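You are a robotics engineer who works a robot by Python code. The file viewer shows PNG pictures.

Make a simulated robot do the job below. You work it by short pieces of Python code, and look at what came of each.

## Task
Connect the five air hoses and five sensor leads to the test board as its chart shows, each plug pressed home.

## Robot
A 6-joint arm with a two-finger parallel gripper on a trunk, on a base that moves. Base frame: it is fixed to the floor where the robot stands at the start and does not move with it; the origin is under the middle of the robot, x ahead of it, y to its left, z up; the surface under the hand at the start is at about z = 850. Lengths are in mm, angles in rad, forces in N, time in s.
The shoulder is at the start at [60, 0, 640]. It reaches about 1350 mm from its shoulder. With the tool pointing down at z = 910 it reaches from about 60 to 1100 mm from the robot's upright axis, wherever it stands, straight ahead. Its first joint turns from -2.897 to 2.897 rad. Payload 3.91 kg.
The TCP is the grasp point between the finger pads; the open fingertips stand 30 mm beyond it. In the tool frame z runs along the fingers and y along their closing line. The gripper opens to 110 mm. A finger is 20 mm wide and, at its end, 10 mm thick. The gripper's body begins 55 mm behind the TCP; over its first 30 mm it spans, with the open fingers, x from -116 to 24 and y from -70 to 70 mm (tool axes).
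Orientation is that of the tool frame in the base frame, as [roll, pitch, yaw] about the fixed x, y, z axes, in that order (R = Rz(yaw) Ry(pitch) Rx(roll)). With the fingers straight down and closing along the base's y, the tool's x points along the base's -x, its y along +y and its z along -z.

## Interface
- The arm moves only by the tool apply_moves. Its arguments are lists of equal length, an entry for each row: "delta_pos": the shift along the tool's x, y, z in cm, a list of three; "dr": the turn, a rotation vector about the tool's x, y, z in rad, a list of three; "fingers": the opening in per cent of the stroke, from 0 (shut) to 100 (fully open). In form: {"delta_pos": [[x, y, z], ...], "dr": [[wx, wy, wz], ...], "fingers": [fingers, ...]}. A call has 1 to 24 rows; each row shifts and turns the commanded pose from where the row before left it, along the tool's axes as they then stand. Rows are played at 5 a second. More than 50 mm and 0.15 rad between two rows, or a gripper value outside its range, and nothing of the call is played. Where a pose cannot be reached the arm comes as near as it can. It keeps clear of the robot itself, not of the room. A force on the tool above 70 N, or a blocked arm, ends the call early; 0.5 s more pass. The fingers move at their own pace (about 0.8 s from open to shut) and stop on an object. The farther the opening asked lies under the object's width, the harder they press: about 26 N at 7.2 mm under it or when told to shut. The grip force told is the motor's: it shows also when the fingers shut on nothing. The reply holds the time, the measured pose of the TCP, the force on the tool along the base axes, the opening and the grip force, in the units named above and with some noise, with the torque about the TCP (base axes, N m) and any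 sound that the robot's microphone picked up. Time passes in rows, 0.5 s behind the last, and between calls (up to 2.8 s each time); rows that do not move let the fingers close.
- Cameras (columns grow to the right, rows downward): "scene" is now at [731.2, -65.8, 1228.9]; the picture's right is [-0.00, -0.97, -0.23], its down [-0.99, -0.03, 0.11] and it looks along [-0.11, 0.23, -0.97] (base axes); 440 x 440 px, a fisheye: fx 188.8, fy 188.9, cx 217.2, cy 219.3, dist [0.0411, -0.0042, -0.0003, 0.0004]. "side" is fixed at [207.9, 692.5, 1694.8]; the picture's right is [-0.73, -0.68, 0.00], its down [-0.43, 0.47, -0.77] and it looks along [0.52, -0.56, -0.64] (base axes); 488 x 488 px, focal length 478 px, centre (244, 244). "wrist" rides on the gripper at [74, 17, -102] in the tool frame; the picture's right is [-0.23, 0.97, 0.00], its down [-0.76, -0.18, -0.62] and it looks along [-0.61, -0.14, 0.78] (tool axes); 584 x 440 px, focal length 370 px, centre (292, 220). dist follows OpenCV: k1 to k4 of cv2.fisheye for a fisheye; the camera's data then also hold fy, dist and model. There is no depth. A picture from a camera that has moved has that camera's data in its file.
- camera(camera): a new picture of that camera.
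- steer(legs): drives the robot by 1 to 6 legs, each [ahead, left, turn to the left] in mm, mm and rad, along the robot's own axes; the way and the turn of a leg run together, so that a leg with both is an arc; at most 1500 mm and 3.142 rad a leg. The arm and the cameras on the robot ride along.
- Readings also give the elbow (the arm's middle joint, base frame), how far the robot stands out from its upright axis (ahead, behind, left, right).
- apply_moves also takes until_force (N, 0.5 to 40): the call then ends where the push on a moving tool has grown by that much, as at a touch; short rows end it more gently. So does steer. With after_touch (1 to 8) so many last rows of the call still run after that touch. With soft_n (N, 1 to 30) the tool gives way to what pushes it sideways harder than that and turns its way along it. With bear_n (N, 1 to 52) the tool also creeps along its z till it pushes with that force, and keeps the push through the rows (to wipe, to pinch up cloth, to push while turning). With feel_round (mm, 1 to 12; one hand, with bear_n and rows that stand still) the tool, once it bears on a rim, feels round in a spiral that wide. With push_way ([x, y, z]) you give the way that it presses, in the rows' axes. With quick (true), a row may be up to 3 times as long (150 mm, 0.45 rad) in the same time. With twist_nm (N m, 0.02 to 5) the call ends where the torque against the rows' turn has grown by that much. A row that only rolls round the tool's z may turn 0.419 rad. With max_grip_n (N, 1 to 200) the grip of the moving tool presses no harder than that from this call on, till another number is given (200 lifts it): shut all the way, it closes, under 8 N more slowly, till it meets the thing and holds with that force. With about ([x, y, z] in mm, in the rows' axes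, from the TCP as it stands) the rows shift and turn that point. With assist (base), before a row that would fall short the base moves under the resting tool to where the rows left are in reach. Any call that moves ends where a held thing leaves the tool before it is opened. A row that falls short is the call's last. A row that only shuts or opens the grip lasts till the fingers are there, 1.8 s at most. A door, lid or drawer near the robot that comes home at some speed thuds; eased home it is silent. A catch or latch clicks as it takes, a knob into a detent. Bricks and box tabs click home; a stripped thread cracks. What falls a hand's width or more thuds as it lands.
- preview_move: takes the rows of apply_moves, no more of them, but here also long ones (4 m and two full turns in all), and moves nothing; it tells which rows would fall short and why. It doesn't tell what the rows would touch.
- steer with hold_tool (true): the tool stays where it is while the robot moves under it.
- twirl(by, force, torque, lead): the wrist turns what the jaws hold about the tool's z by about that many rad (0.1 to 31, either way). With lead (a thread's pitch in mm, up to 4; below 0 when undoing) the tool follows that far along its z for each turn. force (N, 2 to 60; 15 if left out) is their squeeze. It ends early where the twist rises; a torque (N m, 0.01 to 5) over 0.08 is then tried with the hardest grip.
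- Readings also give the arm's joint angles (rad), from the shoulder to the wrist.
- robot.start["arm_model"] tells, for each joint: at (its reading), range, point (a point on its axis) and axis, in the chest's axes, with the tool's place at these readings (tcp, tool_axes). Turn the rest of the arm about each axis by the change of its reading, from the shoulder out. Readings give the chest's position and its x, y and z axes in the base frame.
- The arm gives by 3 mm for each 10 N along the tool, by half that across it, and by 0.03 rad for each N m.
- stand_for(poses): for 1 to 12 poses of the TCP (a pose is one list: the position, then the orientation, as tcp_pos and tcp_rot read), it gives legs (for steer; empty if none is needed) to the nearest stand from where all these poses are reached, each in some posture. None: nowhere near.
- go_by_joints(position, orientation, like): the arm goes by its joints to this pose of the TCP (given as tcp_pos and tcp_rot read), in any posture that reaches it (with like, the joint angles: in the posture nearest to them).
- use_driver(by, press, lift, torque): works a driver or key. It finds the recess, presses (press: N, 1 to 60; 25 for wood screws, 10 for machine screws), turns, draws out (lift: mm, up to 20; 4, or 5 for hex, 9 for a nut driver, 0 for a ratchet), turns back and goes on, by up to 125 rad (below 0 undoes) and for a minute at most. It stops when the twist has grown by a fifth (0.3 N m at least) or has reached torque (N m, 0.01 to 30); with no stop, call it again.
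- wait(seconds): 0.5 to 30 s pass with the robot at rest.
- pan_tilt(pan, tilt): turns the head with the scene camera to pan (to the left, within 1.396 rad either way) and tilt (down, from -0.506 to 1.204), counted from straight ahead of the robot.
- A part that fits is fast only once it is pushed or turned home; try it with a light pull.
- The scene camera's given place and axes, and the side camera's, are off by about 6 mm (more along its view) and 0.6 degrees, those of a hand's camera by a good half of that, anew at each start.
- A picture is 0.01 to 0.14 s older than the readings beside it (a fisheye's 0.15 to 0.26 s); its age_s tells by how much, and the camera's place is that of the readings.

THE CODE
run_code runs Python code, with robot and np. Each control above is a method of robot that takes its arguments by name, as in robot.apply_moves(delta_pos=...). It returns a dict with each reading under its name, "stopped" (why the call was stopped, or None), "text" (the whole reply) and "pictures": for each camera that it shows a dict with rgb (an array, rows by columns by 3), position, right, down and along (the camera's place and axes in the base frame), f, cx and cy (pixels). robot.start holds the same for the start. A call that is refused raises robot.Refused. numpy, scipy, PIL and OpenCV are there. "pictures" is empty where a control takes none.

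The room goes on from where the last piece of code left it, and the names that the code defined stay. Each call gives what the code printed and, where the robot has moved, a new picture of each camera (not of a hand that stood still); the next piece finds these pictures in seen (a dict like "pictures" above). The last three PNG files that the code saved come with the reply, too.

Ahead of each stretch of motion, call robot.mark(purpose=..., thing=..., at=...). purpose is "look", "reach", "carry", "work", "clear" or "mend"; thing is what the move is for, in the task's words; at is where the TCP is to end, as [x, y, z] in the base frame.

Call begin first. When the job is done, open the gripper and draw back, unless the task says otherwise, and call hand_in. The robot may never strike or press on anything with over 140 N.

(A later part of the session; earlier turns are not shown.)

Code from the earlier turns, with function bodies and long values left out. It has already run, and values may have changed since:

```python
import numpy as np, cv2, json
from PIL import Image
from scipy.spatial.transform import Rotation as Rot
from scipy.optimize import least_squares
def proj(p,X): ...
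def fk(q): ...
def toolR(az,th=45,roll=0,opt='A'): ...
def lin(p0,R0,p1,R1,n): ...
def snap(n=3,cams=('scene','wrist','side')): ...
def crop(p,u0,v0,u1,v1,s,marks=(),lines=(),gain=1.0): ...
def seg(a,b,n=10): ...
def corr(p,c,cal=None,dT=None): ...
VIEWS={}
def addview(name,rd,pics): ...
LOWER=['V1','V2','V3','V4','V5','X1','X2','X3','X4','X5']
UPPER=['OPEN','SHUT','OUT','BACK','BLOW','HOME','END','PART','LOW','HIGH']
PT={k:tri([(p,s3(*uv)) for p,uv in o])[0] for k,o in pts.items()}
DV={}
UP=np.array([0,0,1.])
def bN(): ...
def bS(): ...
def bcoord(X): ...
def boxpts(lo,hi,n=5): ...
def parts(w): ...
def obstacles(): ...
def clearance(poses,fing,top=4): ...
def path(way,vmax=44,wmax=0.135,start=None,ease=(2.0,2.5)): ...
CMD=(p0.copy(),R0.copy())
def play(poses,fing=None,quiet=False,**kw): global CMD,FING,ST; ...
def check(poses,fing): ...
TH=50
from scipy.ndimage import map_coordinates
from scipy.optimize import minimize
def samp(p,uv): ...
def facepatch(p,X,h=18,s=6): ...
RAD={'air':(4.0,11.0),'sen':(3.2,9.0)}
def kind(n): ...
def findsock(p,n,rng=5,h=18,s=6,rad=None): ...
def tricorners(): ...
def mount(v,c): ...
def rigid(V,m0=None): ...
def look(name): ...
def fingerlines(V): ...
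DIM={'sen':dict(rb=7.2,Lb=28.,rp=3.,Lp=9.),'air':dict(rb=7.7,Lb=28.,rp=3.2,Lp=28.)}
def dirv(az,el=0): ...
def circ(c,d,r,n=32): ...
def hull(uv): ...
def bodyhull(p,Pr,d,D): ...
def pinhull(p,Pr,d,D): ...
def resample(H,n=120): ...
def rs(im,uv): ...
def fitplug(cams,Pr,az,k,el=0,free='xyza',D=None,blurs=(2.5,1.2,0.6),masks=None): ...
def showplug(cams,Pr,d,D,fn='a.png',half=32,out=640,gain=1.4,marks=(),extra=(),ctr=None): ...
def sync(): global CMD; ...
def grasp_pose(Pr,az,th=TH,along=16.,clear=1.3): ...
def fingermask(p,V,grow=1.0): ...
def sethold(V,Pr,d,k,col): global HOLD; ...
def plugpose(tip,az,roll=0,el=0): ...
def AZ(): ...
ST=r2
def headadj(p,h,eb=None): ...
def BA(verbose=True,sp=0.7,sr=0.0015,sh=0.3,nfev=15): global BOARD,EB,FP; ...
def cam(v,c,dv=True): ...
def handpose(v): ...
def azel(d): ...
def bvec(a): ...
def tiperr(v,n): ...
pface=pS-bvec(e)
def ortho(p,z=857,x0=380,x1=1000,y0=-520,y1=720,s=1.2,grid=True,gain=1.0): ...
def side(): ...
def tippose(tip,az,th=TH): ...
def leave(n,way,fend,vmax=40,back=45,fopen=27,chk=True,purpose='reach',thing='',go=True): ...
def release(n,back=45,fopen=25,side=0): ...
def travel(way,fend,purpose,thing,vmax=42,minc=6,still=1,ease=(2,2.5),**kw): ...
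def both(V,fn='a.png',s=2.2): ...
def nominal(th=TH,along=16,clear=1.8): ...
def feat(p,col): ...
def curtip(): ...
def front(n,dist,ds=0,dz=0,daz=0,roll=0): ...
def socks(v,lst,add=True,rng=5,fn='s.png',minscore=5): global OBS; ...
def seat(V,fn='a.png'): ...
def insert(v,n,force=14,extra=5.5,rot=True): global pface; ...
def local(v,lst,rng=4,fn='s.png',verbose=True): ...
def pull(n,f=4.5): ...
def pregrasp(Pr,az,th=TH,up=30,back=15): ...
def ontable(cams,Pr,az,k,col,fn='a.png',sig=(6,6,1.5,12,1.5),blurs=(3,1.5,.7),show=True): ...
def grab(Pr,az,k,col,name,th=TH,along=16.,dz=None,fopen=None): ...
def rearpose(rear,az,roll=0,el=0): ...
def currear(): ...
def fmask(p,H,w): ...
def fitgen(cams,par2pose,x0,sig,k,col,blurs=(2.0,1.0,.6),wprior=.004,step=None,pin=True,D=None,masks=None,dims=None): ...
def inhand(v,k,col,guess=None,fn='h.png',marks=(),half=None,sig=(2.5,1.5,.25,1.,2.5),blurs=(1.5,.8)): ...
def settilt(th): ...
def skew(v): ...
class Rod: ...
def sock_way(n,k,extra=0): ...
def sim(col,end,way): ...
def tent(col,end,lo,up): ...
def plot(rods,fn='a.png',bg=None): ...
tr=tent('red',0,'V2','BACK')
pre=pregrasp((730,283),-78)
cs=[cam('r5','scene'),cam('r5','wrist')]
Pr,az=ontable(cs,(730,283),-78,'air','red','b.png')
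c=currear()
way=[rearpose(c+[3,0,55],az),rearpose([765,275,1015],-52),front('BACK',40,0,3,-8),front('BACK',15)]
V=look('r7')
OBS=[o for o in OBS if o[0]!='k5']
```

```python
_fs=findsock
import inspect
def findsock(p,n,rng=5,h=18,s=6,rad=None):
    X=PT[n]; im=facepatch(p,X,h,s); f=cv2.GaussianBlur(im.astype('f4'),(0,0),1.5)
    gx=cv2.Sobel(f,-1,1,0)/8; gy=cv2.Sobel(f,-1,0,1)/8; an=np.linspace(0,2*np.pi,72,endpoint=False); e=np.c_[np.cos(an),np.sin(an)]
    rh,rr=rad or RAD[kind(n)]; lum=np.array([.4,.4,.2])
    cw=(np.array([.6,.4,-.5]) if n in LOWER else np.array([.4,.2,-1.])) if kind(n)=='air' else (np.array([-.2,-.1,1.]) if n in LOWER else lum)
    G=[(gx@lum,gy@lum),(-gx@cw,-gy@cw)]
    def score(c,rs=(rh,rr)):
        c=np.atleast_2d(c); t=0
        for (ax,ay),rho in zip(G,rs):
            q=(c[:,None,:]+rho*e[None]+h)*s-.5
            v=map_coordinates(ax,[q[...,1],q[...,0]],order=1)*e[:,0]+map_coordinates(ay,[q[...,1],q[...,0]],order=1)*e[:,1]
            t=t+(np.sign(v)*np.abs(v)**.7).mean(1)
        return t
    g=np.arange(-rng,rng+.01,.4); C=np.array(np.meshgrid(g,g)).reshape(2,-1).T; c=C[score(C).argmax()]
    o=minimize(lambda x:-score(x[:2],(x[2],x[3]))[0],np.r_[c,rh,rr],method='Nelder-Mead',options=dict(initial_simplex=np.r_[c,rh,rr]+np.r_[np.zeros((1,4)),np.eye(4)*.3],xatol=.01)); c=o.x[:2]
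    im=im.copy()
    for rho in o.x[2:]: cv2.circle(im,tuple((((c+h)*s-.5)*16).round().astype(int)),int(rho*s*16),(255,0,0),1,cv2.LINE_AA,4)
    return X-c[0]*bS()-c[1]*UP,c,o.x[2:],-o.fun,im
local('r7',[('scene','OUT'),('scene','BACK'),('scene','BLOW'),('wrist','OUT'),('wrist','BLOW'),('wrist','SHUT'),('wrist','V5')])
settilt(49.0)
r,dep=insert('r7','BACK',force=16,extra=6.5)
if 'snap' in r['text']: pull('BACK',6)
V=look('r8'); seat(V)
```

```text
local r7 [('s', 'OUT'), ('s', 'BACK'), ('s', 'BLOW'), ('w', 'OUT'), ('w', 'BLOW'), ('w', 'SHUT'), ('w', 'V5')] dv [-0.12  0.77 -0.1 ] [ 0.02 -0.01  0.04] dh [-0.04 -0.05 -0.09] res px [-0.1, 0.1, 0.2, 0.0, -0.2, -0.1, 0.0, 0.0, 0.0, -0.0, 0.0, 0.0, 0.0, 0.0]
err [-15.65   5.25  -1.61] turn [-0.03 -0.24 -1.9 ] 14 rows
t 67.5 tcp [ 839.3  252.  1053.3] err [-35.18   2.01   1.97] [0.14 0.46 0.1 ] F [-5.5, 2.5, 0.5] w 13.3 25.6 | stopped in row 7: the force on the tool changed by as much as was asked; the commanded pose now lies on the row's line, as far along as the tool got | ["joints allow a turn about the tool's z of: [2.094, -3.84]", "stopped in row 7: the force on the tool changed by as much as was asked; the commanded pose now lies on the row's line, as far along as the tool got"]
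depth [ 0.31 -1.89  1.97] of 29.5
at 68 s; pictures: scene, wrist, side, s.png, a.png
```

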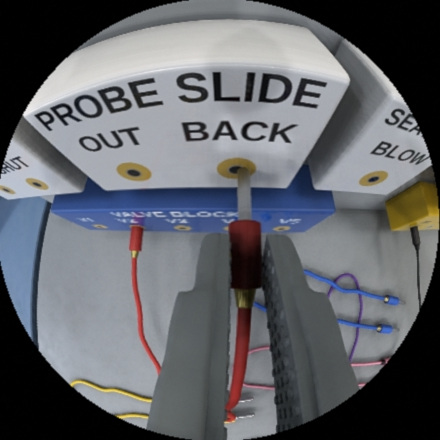

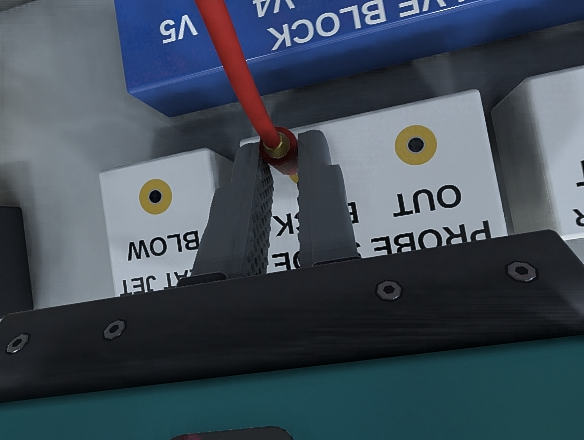

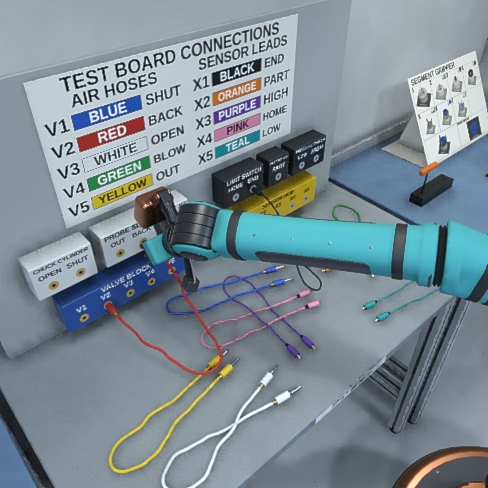

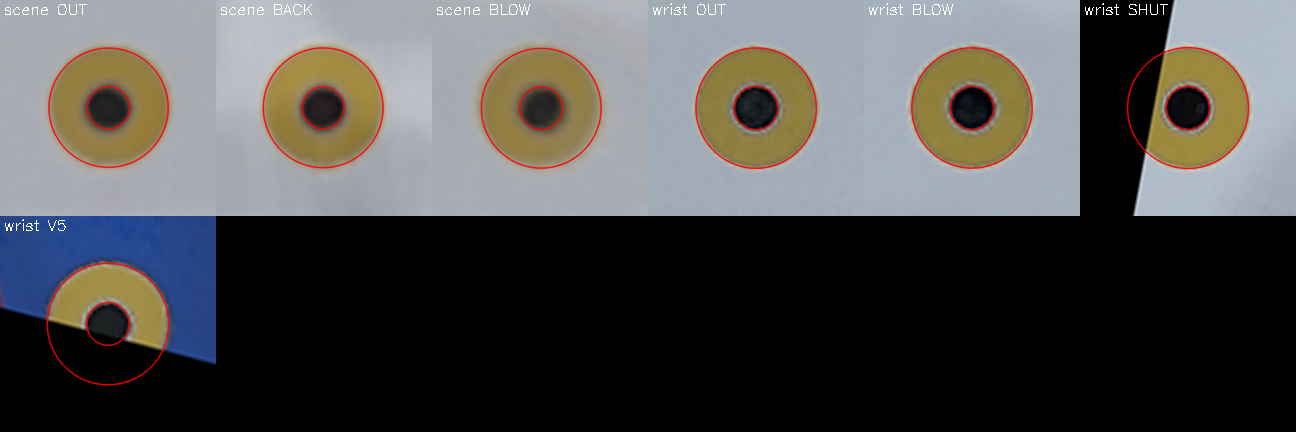

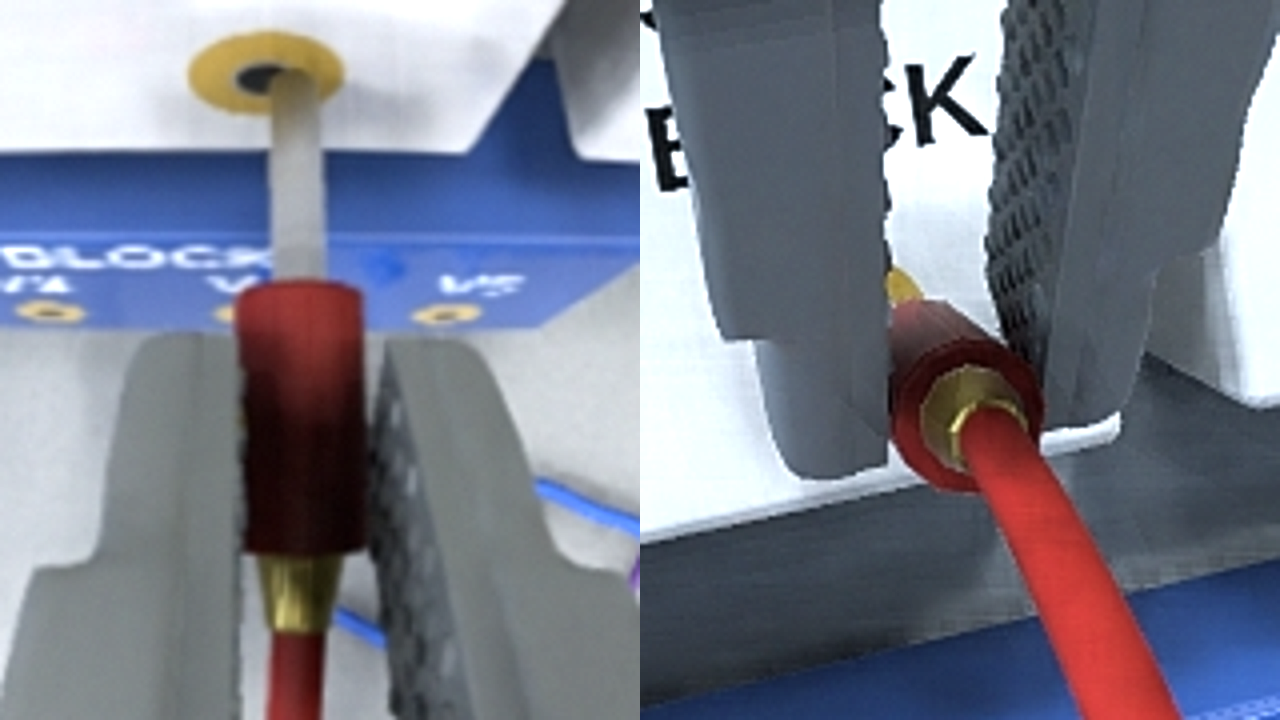

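```python
local('r8',[('scene','OUT'),('scene','BLOW'),('wrist','OUT'),('wrist','BLOW')])
print(inhand('r8','air','red',marks=[PT['BACK']],half=44)); print(tiperr('r8','BACK'))
for v in ('r7','r8'): print(VIEWS[v]['rd']['joint angles'],VIEWS[v]['rd']['chest position'],VIEWS[v]['rd']['chest axes'],VIEWS[v]['rd']['robot x, y, heading'])
for v in ('b1','b2','b3','b5','k1','k2','k3','k4','k5','r1','r2','r3','r4','r5','r6','r7','r8'):
    rd=VIEWS[v]['rd']; a,b=fk(rd['joint angles']); cR=np.array(rd['chest axes']).T; pf=np.array(rd['chest position'])+cR@a
    print(v,'reading - FK(chest)',VIEWS[v]['p']-pf,' reading - FK(fixed chest)',VIEWS[v]['p']-(np.array([60.4,-.5,639.2])+np.array(robot.start['chest axes']).T@a),'dv',DV.get(v,np.zeros(3)*np.nan)[:3])
```

```text
local r8 [('s', 'OUT'), ('s', 'BLOW'), ('w', 'OUT'), ('w', 'BLOW')] dv [-0.24  0.02 -0.6 ] [-0.02  0.01 -0.  ] dh [-0.05 -0.15 -0.07] res px [0.1, -0.0, 0.0, 0.0, 0.0, -0.0, 0.0, 0.0]
change fwd,up,side,yaw,pitch [-0.16 -0.03  0.26  0.98 -0.86] score 2.95
hold rear [11.21  0.13 20.06] tilt 49.9 yaw 1.0
(array([ 846.61,  251.02, 1031.01]), array([-6.9, -1.3]))
[-0.08 -3.11  0.15]
[-0.426, 0.122, 0.0, 1.597, -0.606, 0.738, 0.838] [62.3, -0.3, 637.9] [[1.0, 0.0001, -0.0035], [-0.0001, 1.0, -0.0011], [0.0035, 0.0011, 1.0]] [0.9, 1.6, 0.001]
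[-0.412, 0.145, 0.0, 1.56, -0.604, 0.763, 0.845] [62.1, -0.1, 637.9] [[1.0, -0.0001, -0.003], [0.0001, 1.0, -0.0014], [0.003, 0.0014, 1.0]] [1.0, 1.6, 0.001]
b1 reading - FK(chest) [ 2.56 -2.04 -2.28]  reading - FK(fixed chest) [ 6.21  2.15 -4.83] dv [-0.04  0.1  -0.47]
b2 reading - FK(chest) [ 2.45 -2.67 -1.91]  reading - FK(fixed chest) [ 6.06  1.29 -4.38] dv [0.29 0.48 0.23]
b3 reading - FK(chest) [ 1.53  0.56 -2.55]  reading - FK(fixed chest) [ 2.92  0.95 -2.67] dv [ 0.09 -0.39 -0.47]
b5 reading - FK(chest) [ 2.01 -0.76 -2.17]  reading - FK(fixed chest) [ 3.61 -0.16 -2.29] dv [nan nan nan]
k1 reading - FK(chest) [ 2.85  0.57 -3.71]  reading - FK(fixed chest) [ 5.14  1.85 -5.51] dv [-0.72 -0.28  1.1 ]
k2 reading - FK(chest) [ 2.    0.13 -1.21]  reading - FK(fixed chest) [ 4.12  1.37 -2.79] dv [ 0.12  0.4  -0.05]
k3 reading - FK(chest) [ 1.52 -0.64 -2.11]  reading - FK(fixed chest) [ 3.96  0.48 -4.18] dv [nan nan nan]
k4 reading - FK(chest) [ 2.21  0.89 -3.54]  reading - FK(fixed chest) [ 4.15  0.97 -3.41] dv [-0.66 -0.37 -0.29]
k5 reading - FK(chest) [ 4.17  0.29 -2.45]  reading - FK(fixed chest) [ 6.25  0.37 -2.39] dv [-2.69  0.06 -0.11]
r1 reading - FK(chest) [ 3.25 -1.06 -3.35]  reading - FK(fixed chest) [ 6.4   2.36 -5.32] dv [nan nan nan]
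r2 reading - FK(chest) [ 3.09 -0.72 -1.99]  reading - FK(fixed chest) [ 6.21  2.49 -3.96] dv [nan nan nan]
r3 reading - FK(chest) [ 1.65  0.32 -0.43]  reading - FK(fixed chest) [ 3.89  1.51 -3.17] dv [ 1.11 -0.05 -0.61]
r4 reading - FK(chest) [2.64 0.03 0.14]  reading - FK(fixed chest) [ 5.29  1.19 -2.74] dv [nan nan nan]
r5 reading - FK(chest) [ 2.3   0.32 -1.81]  reading - FK(fixed chest) [ 4.68  1.77 -4.6 ] dv [nan nan nan]
r6 reading - FK(chest) [ 2.87  0.31 -1.63]  reading - FK(fixed chest) [ 5.31  1.68 -4.36] dv [nan nan nan]
r7 reading - FK(chest) [ 3.04 -0.74 -1.02]  reading - FK(fixed chest) [ 5.12  0.12 -3.06] dv [-0.12  0.77 -0.1 ]
r8 reading - FK(chest) [ 3.49  0.08 -1.98]  reading - FK(fixed chest) [ 5.22  1.11 -3.7 ] dv [-0.24  0.02 -0.6 ]
at 68 s; pictures: s.png, h.png
```

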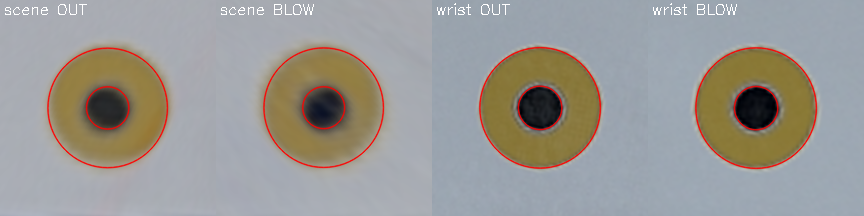

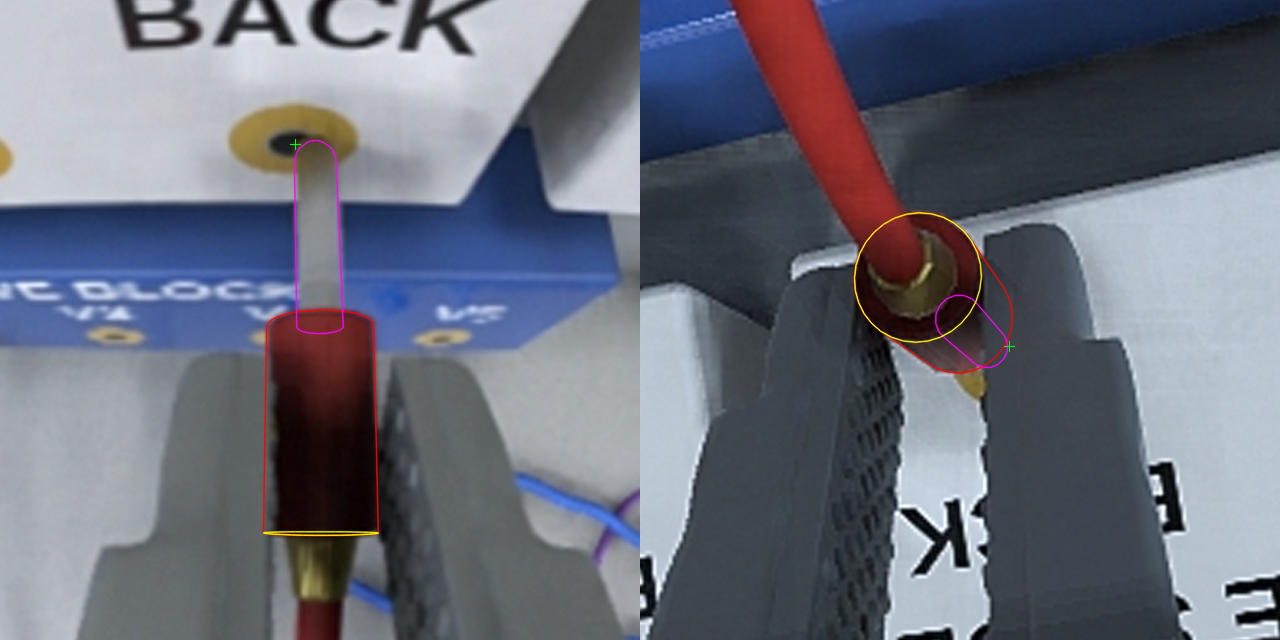

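```python
sync(); pS,RS=CMD; Rn=Rot.from_euler('z',0.5,degrees=True).as_matrix()@RS; t0=pS+RS@HOLD['tip']
ps=[(pS+bvec([-3.5,.7,0]),RS),(t0+bvec([-6,3.3,0])-Rn@HOLD['tip'],Rn)]
robot.mark(purpose='mend',thing='red air hose plug at BACK',at=ps[-1][0].tolist())
play(ps+[ps[-1]]*2,0); look('r9')
local('r9',[('scene','OUT'),('scene','BLOW'),('scene','BACK'),('wrist','OUT'),('wrist','BLOW')])
print(inhand('r9','air','red',marks=[PT['BACK']],half=44)); print(tiperr('r9','BACK'))
```

```text
t 68.5 tcp [ 835.2  254.6 1051.6] err [ 1.56 -0.78 -1.7 ] [-0.09 -0.74 -0.44] F [0.4, 0.4, 0.5] w 13.3 26.4 | None | ['mean force: [0.17, -0.52, 0.07]', "joints allow a turn about the tool's z of: [2.094, -3.84]"]
local r9 [('s', 'OUT'), ('s', 'BLOW'), ('s', 'BACK'), ('w', 'OUT'), ('w', 'BLOW')] dv [ 0.05 -0.34  0.16] [-0.01  0.    0.04] dh [ 0.12 -0.18  0.22] res px [-0.2, 0.0, -0.1, -0.2, 0.3, 0.0, 0.1, -0.1, -0.1, -0.0]
change fwd,up,side,yaw,pitch [ 0.18 -0.04  0.23  0.81 -0.14] score 3.08
hold rear [11.11  0.12 20.21] tilt 50.0 yaw 0.8
(array([ 843.26,  253.2 , 1030.15]), array([-6.9, -0.7]))
[-3.64 -1.38 -0.1 ]
at 68 s; pictures: scene, wrist, side, s.png, h.png
```

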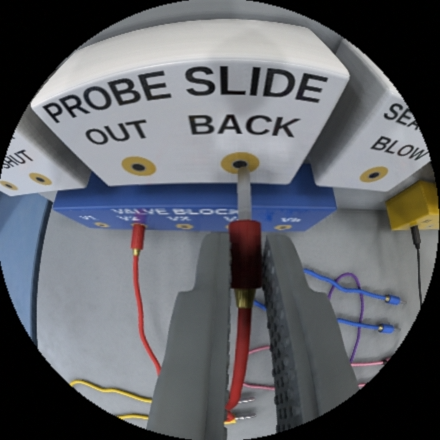

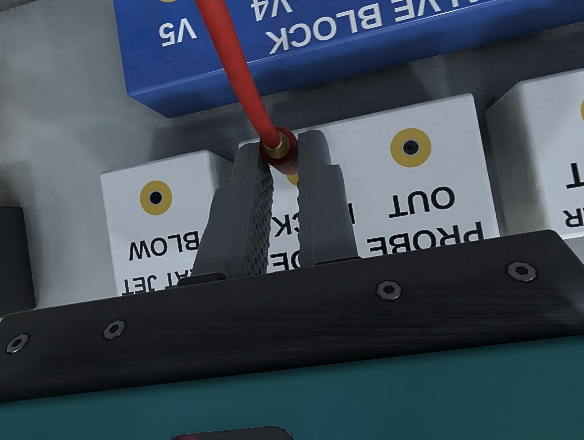

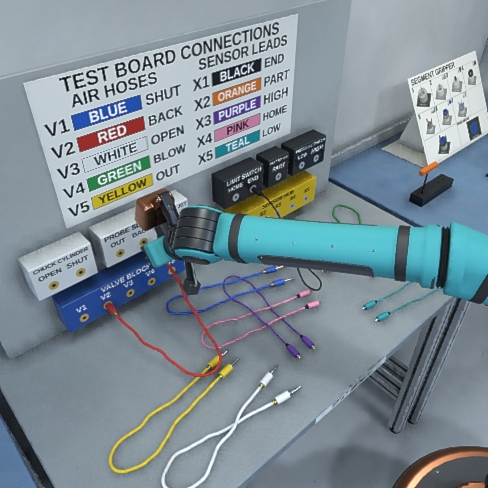

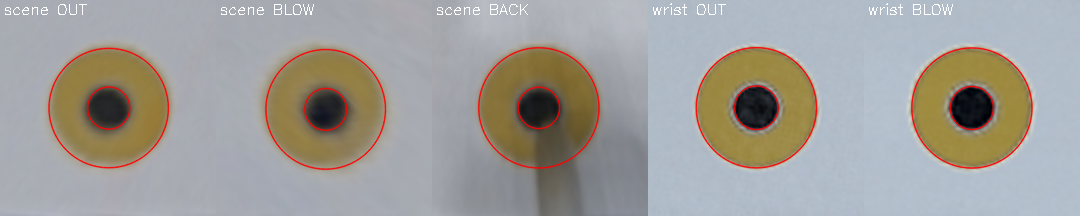

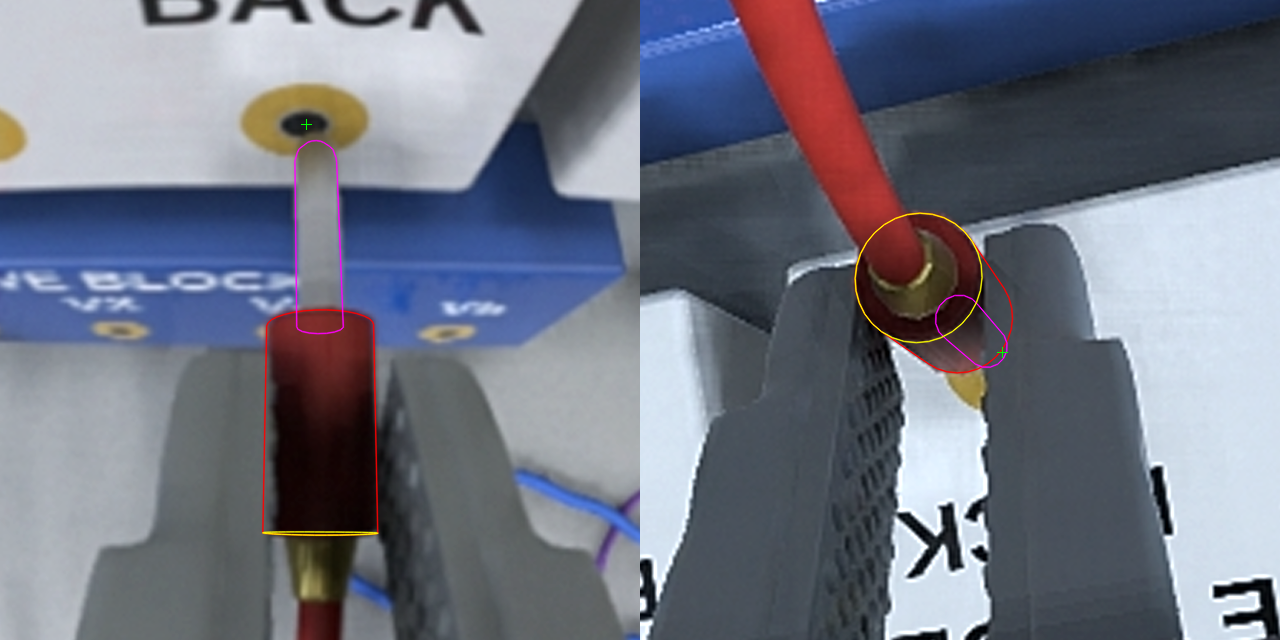

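```python
def insert(v,n,force=None,extra=None,rot=.7,gain=1.0,purpose='work'):
    global pface
    k=HOLD['k']; force=force or (16 if k=='air' else 14); extra=extra or (7 if k=='air' else 6.5)
    e=tiperr(v,n); e[1:]*=gain; sync(); pS,RS=CMD; D=DIM[k]; Lp=D['Lp']; H=handpose(v)
    a=H['R']@HOLD['d']; w=np.cross(a,bN())*rot; Rn=Rot.from_rotvec(w).as_matrix()@RS; tipT=HOLD['r']+HOLD['d']*(D['Lb']+Lp)
    tS=pS+RS@tipT; tF=tS-bvec(e); P=lambda t,R:(t-R@tipT,R); st=4.5 if k=='air' else 3.2
    a1=min(e[0]+max(1,min(3,-e[0]-3)),-2.); al=np.r_[a1,np.arange(a1+2.5,0,3.),np.arange(1,Lp-1,st),np.arange(Lp,Lp+extra+.1,2.)]
    ps=[P(tF+bN()*x,Rn) for x in al]
    pface=P(tF,Rn)[0]; print('err',e,'turn',np.degrees(w),len(ps),'rows')
    robot.mark(purpose=purpose,thing=f"{HOLD['col']} plug into {n}",at=(pface+Lp*bN()).tolist())
    r=play(ps,0,until_force=force); dep=(bcoord(r['tcp_pos'])-bcoord(pface))[0]; print('depth',dep,'of',Lp)
    return r,dep
r,dep=insert('r9','BACK',gain=.9)
if 'snap' in r['text']: pull('BACK',6)
V=look('r10'); seat(V)
```

```text
err [-3.64 -1.24 -0.09] turn [-0.06 -0.51  0.42] 13 rows
t 71.9 tcp [ 869.   252.7 1052.2] err [-4.99  1.63  1.09] [-0.26  0.43 -0.19] F [-3.8, -3.1, 0.8] w 13.3 26.5 | stopped in row 13: the force on the tool changed by as much as was asked; the commanded pose now lies on the row's line, as far along as the tool got | ["joints allow a turn about the tool's z of: [2.094, -3.84]", 'heard: snap', "stopped in row 13: the force on the tool changed by as much as was asked; the commanded pose now lies on the row's line, as far along as the tool got"]
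depth [30.36  1.07  1.09] of 29.5
t 73.2 tcp [ 868.7  252.2 1051.8] err [ 5.07 -1.1  -0.4 ] [ 0.39 -0.45  0.35] F [0.6, -2.9, -0.3] w 13.3 26.0 | stopped in row 4: the force on the tool changed by as much as was asked; the commanded pose now lies on the row's line, as far along as the tool got | ["joints allow a turn about the tool's z of: [2.094, -3.84]", "stopped in row 4: the force on the tool changed by as much as was asked; the commanded pose now lies on the row's line, as far along as the tool got"]
pull: moved [-0.24 -0.53 -0.4 ] force along n -3.4 -> 0.9
at 73 s; pictures: scene, wrist, side, a.png
```

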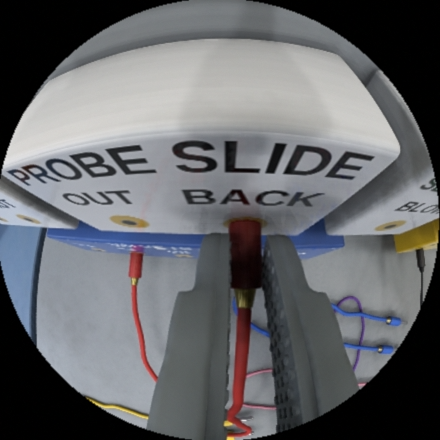

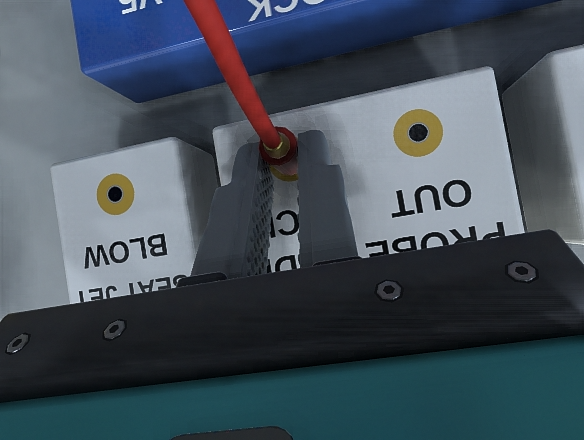

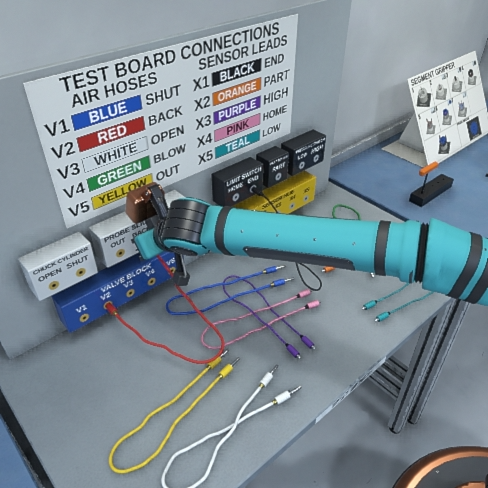

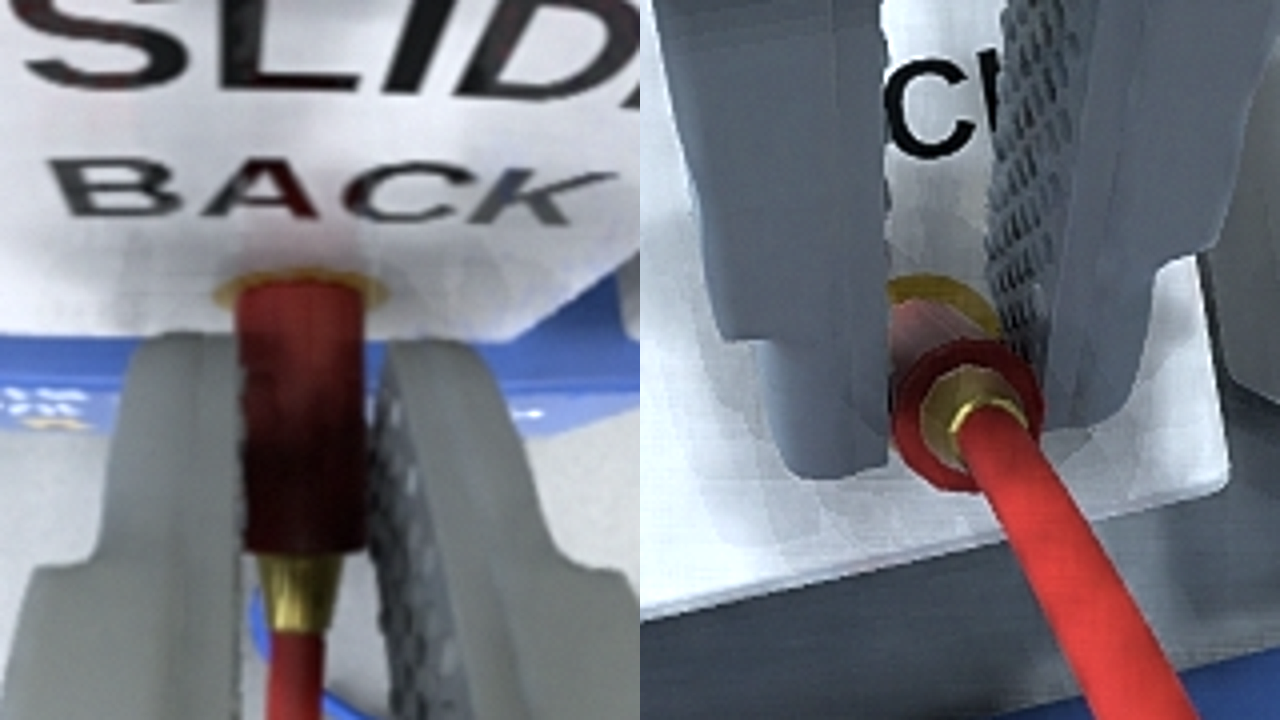

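```python
release('BACK')
pre=tippose([575,288,900],-86)
travel([tippose([690,265,1050],-35),tippose([590,285,965],-78),pre],28,'reach','yellow air hose, first plug',still=2); V=look('y1'); both(V)
Image.fromarray(crop(V['pics']['side'],60,250,320,488,5,gain=1.2)).save('b.png')
```

```text
t 75.0 tcp [ 829.8  256.  1079.4] err [ 1.15 -1.2  -1.45] [-0.06  0.12 -0.03] F [0.2, 0.3, -0.7] w 27.2 0.0 | None | ["joints allow a turn about the tool's z of: [2.094, -3.84]"]
13 rows [(('fing', 'BACK'), (40.2, 0)), (('fing', 'table'), (42.3, 12)), (('wcam', 'table'), (59.7, 12)), (('fing', 'upV'), (64.8, 0))] every row is in reach
t 78.1 tcp [570.9 309.2 918.6] err [-2.5  -1.73 -0.68] [-0.21  0.3  -0.13] F [0.2, 0.0, -0.4] w 30.4 0.0 | None | ['mean force: [-0.2, 0.07, -0.23]', "joints allow a turn about the tool's z of: [0.524, -5.061]"]
at 78 s; pictures: scene, wrist, side, a.png, b.png
```

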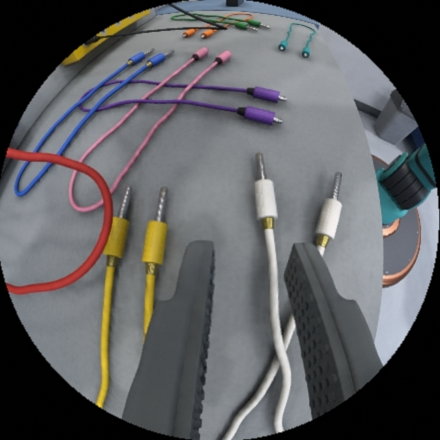

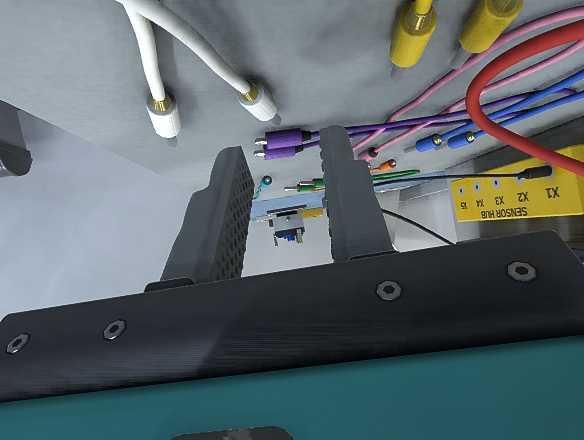

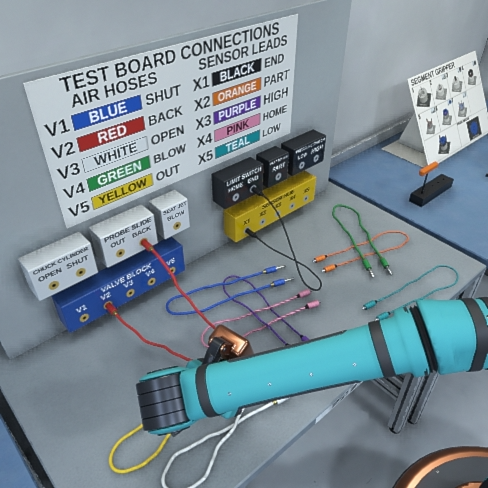

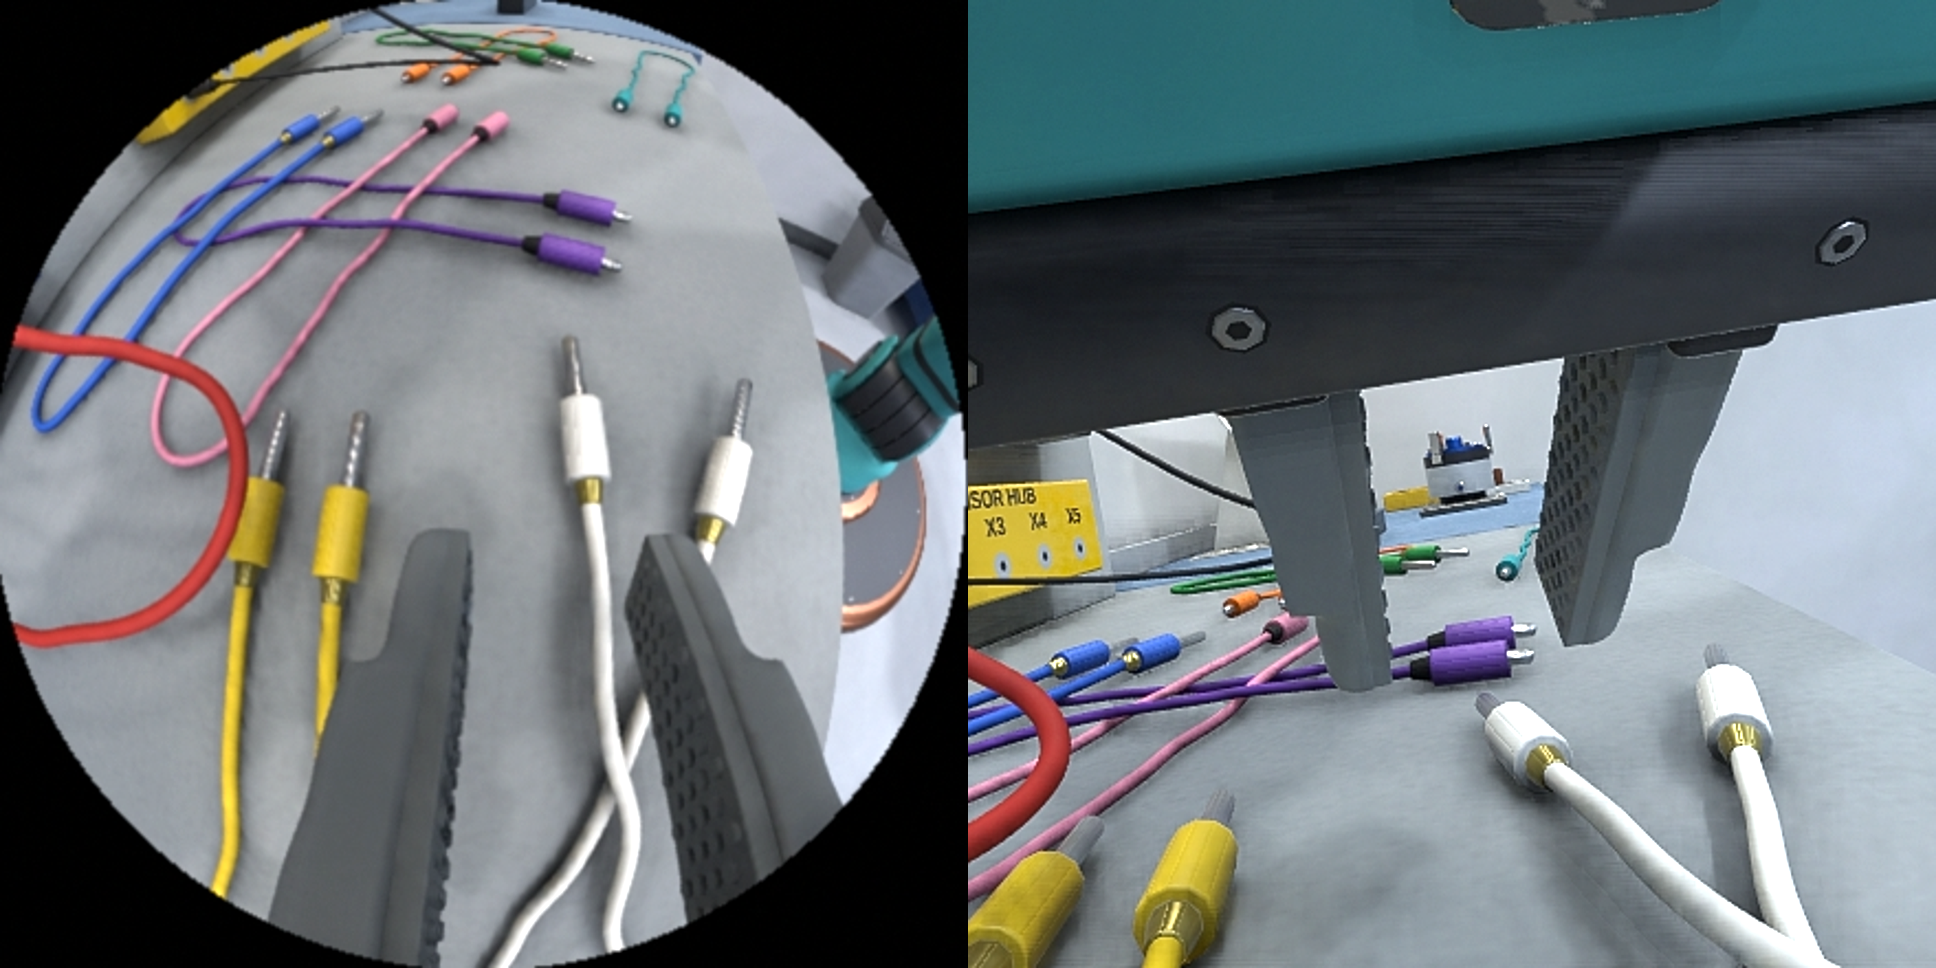

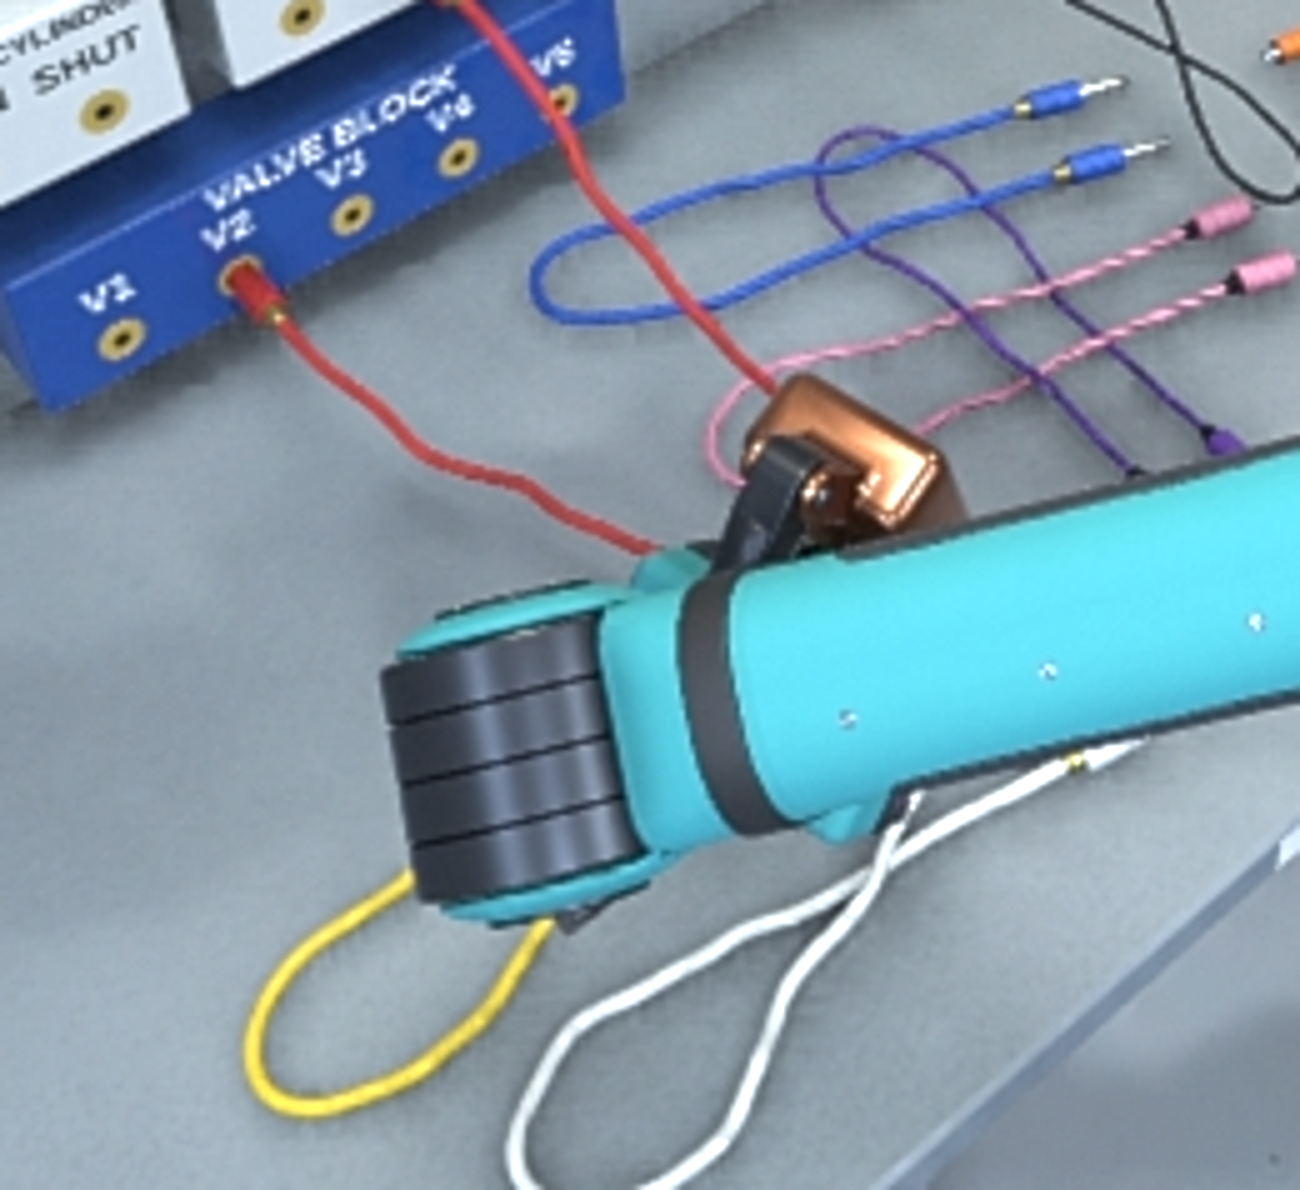

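```python
from scipy.ndimage import distance_transform_edt
def trace(col,cams,X0,fixA=2,fixB=2,thr=1.3,cap=(14,6,3)):
    X=np.array(X0,float); L=np.linalg.norm(np.diff(X,axis=0),axis=1); DT=[]
    for p in cams:
        m=feat(p,col)>thr if col not in('black','white') else (p['rgb'].max(2)<62 if col=='black' else p['rgb'].min(2)>200)
        DT.append((distance_transform_edt(~m)-.5*distance_transform_edt(m)+2).clip(0).astype('f4'))
    n=len(X); fr=np.arange(fixA,n-fixB); B0=np.linalg.norm(np.diff(X,2,axis=0),axis=1)
    for c in cap:
        def f(x):
            Y=X.copy(); Y[fr]=x.reshape(-1,3); res=[(np.linalg.norm(np.diff(Y,axis=0),axis=1)-L)*1.0,np.diff(Y,3,axis=0).ravel()*.12,(Y-X0).ravel()*.004]; M=np.r_[Y,(Y[1:]+Y[:-1])/2]
            for p,dt in zip(cams,DT):
                uv=proj(p,M); d=map_coordinates(dt,[uv[:,1]-.5,uv[:,0]-.5],order=1,mode='constant',cval=99); res.append(d/np.sqrt(1+(d/c)**2)*.6)
            return np.concatenate(res)
        X[fr]=least_squares(f,X[fr].ravel(),diff_step=3e-4,max_nfev=25).x.reshape(-1,3)
    return X
def showcurve(cams,Xs,fn='a.png',s=1.6):
    Image.fromarray(np.hstack([crop(p,0,0,p['rgb'].shape[1],440,s,marks=np.concatenate(Xs)) if p['rgb'].shape[0]==440 else crop(p,0,48,488,488,s,marks=np.concatenate(Xs)) for p in cams])).save(fn)
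cs=[cam('y1','scene'),cam('y1','wrist'),cam('y1','side'),cam('r10','side')]
TENT={}; TENT['red']=trace('red',cs,tr.X()[:-1]); print(TENT['red'].round().astype(int).tolist())
_c=crop
def crop(p,u0,v0,u1,v1,s,marks=(),lines=(),gain=1.0):
    im=np.clip(np.array(Image.fromarray(p['rgb']).crop((u0,v0,u1,v1)).resize((int((u1-u0)*s),int((v1-v0)*s)),Image.BICUBIC))*gain,0,255).astype('u1'); off=np.array([u0,v0])
    for X in marks:
        if (X-p['position'])@p['along']>5: cv2.drawMarker(im,tuple(((proj(p,X)[0]-off)*s).clip(-9999,9999).round().astype(int)),(0,255,0),cv2.MARKER_CROSS,9,1)
    for L in lines: cv2.polylines(im,[((proj(p,L)-off)*s*16).round().astype('i4')],False,(255,0,0),1,cv2.LINE_AA,4)
    return im
showcurve(cs[:2]+cs[3:],[TENT['red']],s=1.3)
Y1=ontable(cs[:2],(634,289),-87,'air','yellow','b.png'); Y0=ontable(cs[:2],(667,289),-89,'air','yellow',show=False)
W0=ontable(cs[:2],(559,248),-85,'air','white','c.png'); W1=ontable(cs[:2],(515,258),-108,'air','white',show=False)
```

```text
[[888, 359, 910], [879, 360, 910], [858, 359, 905], [836, 357, 899], [815, 354, 891], [794, 350, 884], [773, 343, 882], [752, 337, 884], [730, 334, 886], [709, 328, 886], [688, 319, 883], [671, 306, 879], [660, 287, 878], [658, 264, 882], [668, 247, 892], [685, 242, 904], [705, 244, 915], [727, 247, 923], [745, 248, 934], [762, 250, 949], [778, 254, 965], [793, 255, 981], [809, 253, 997], [826, 253, 1012], [846, 254, 1023], [867, 252, 1028]]
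yellow rear [632.97 289.89 855.54] mid z 855.54 az,el [-87.03   0.03] score 3.89
yellow rear [665.06 290.49 856.19] mid z 855.89 az,el [-87.02  -1.23] score 3.33
white rear [557.16 246.24 854.72] mid z 854.59 az,el [-82.61  -0.53] score 2.94
white rear [514.27 259.65 858.83] mid z 858.42 az,el [-109.17   -1.7 ] score 3.25
at 78 s; pictures: a.png, b.png, c.png
```

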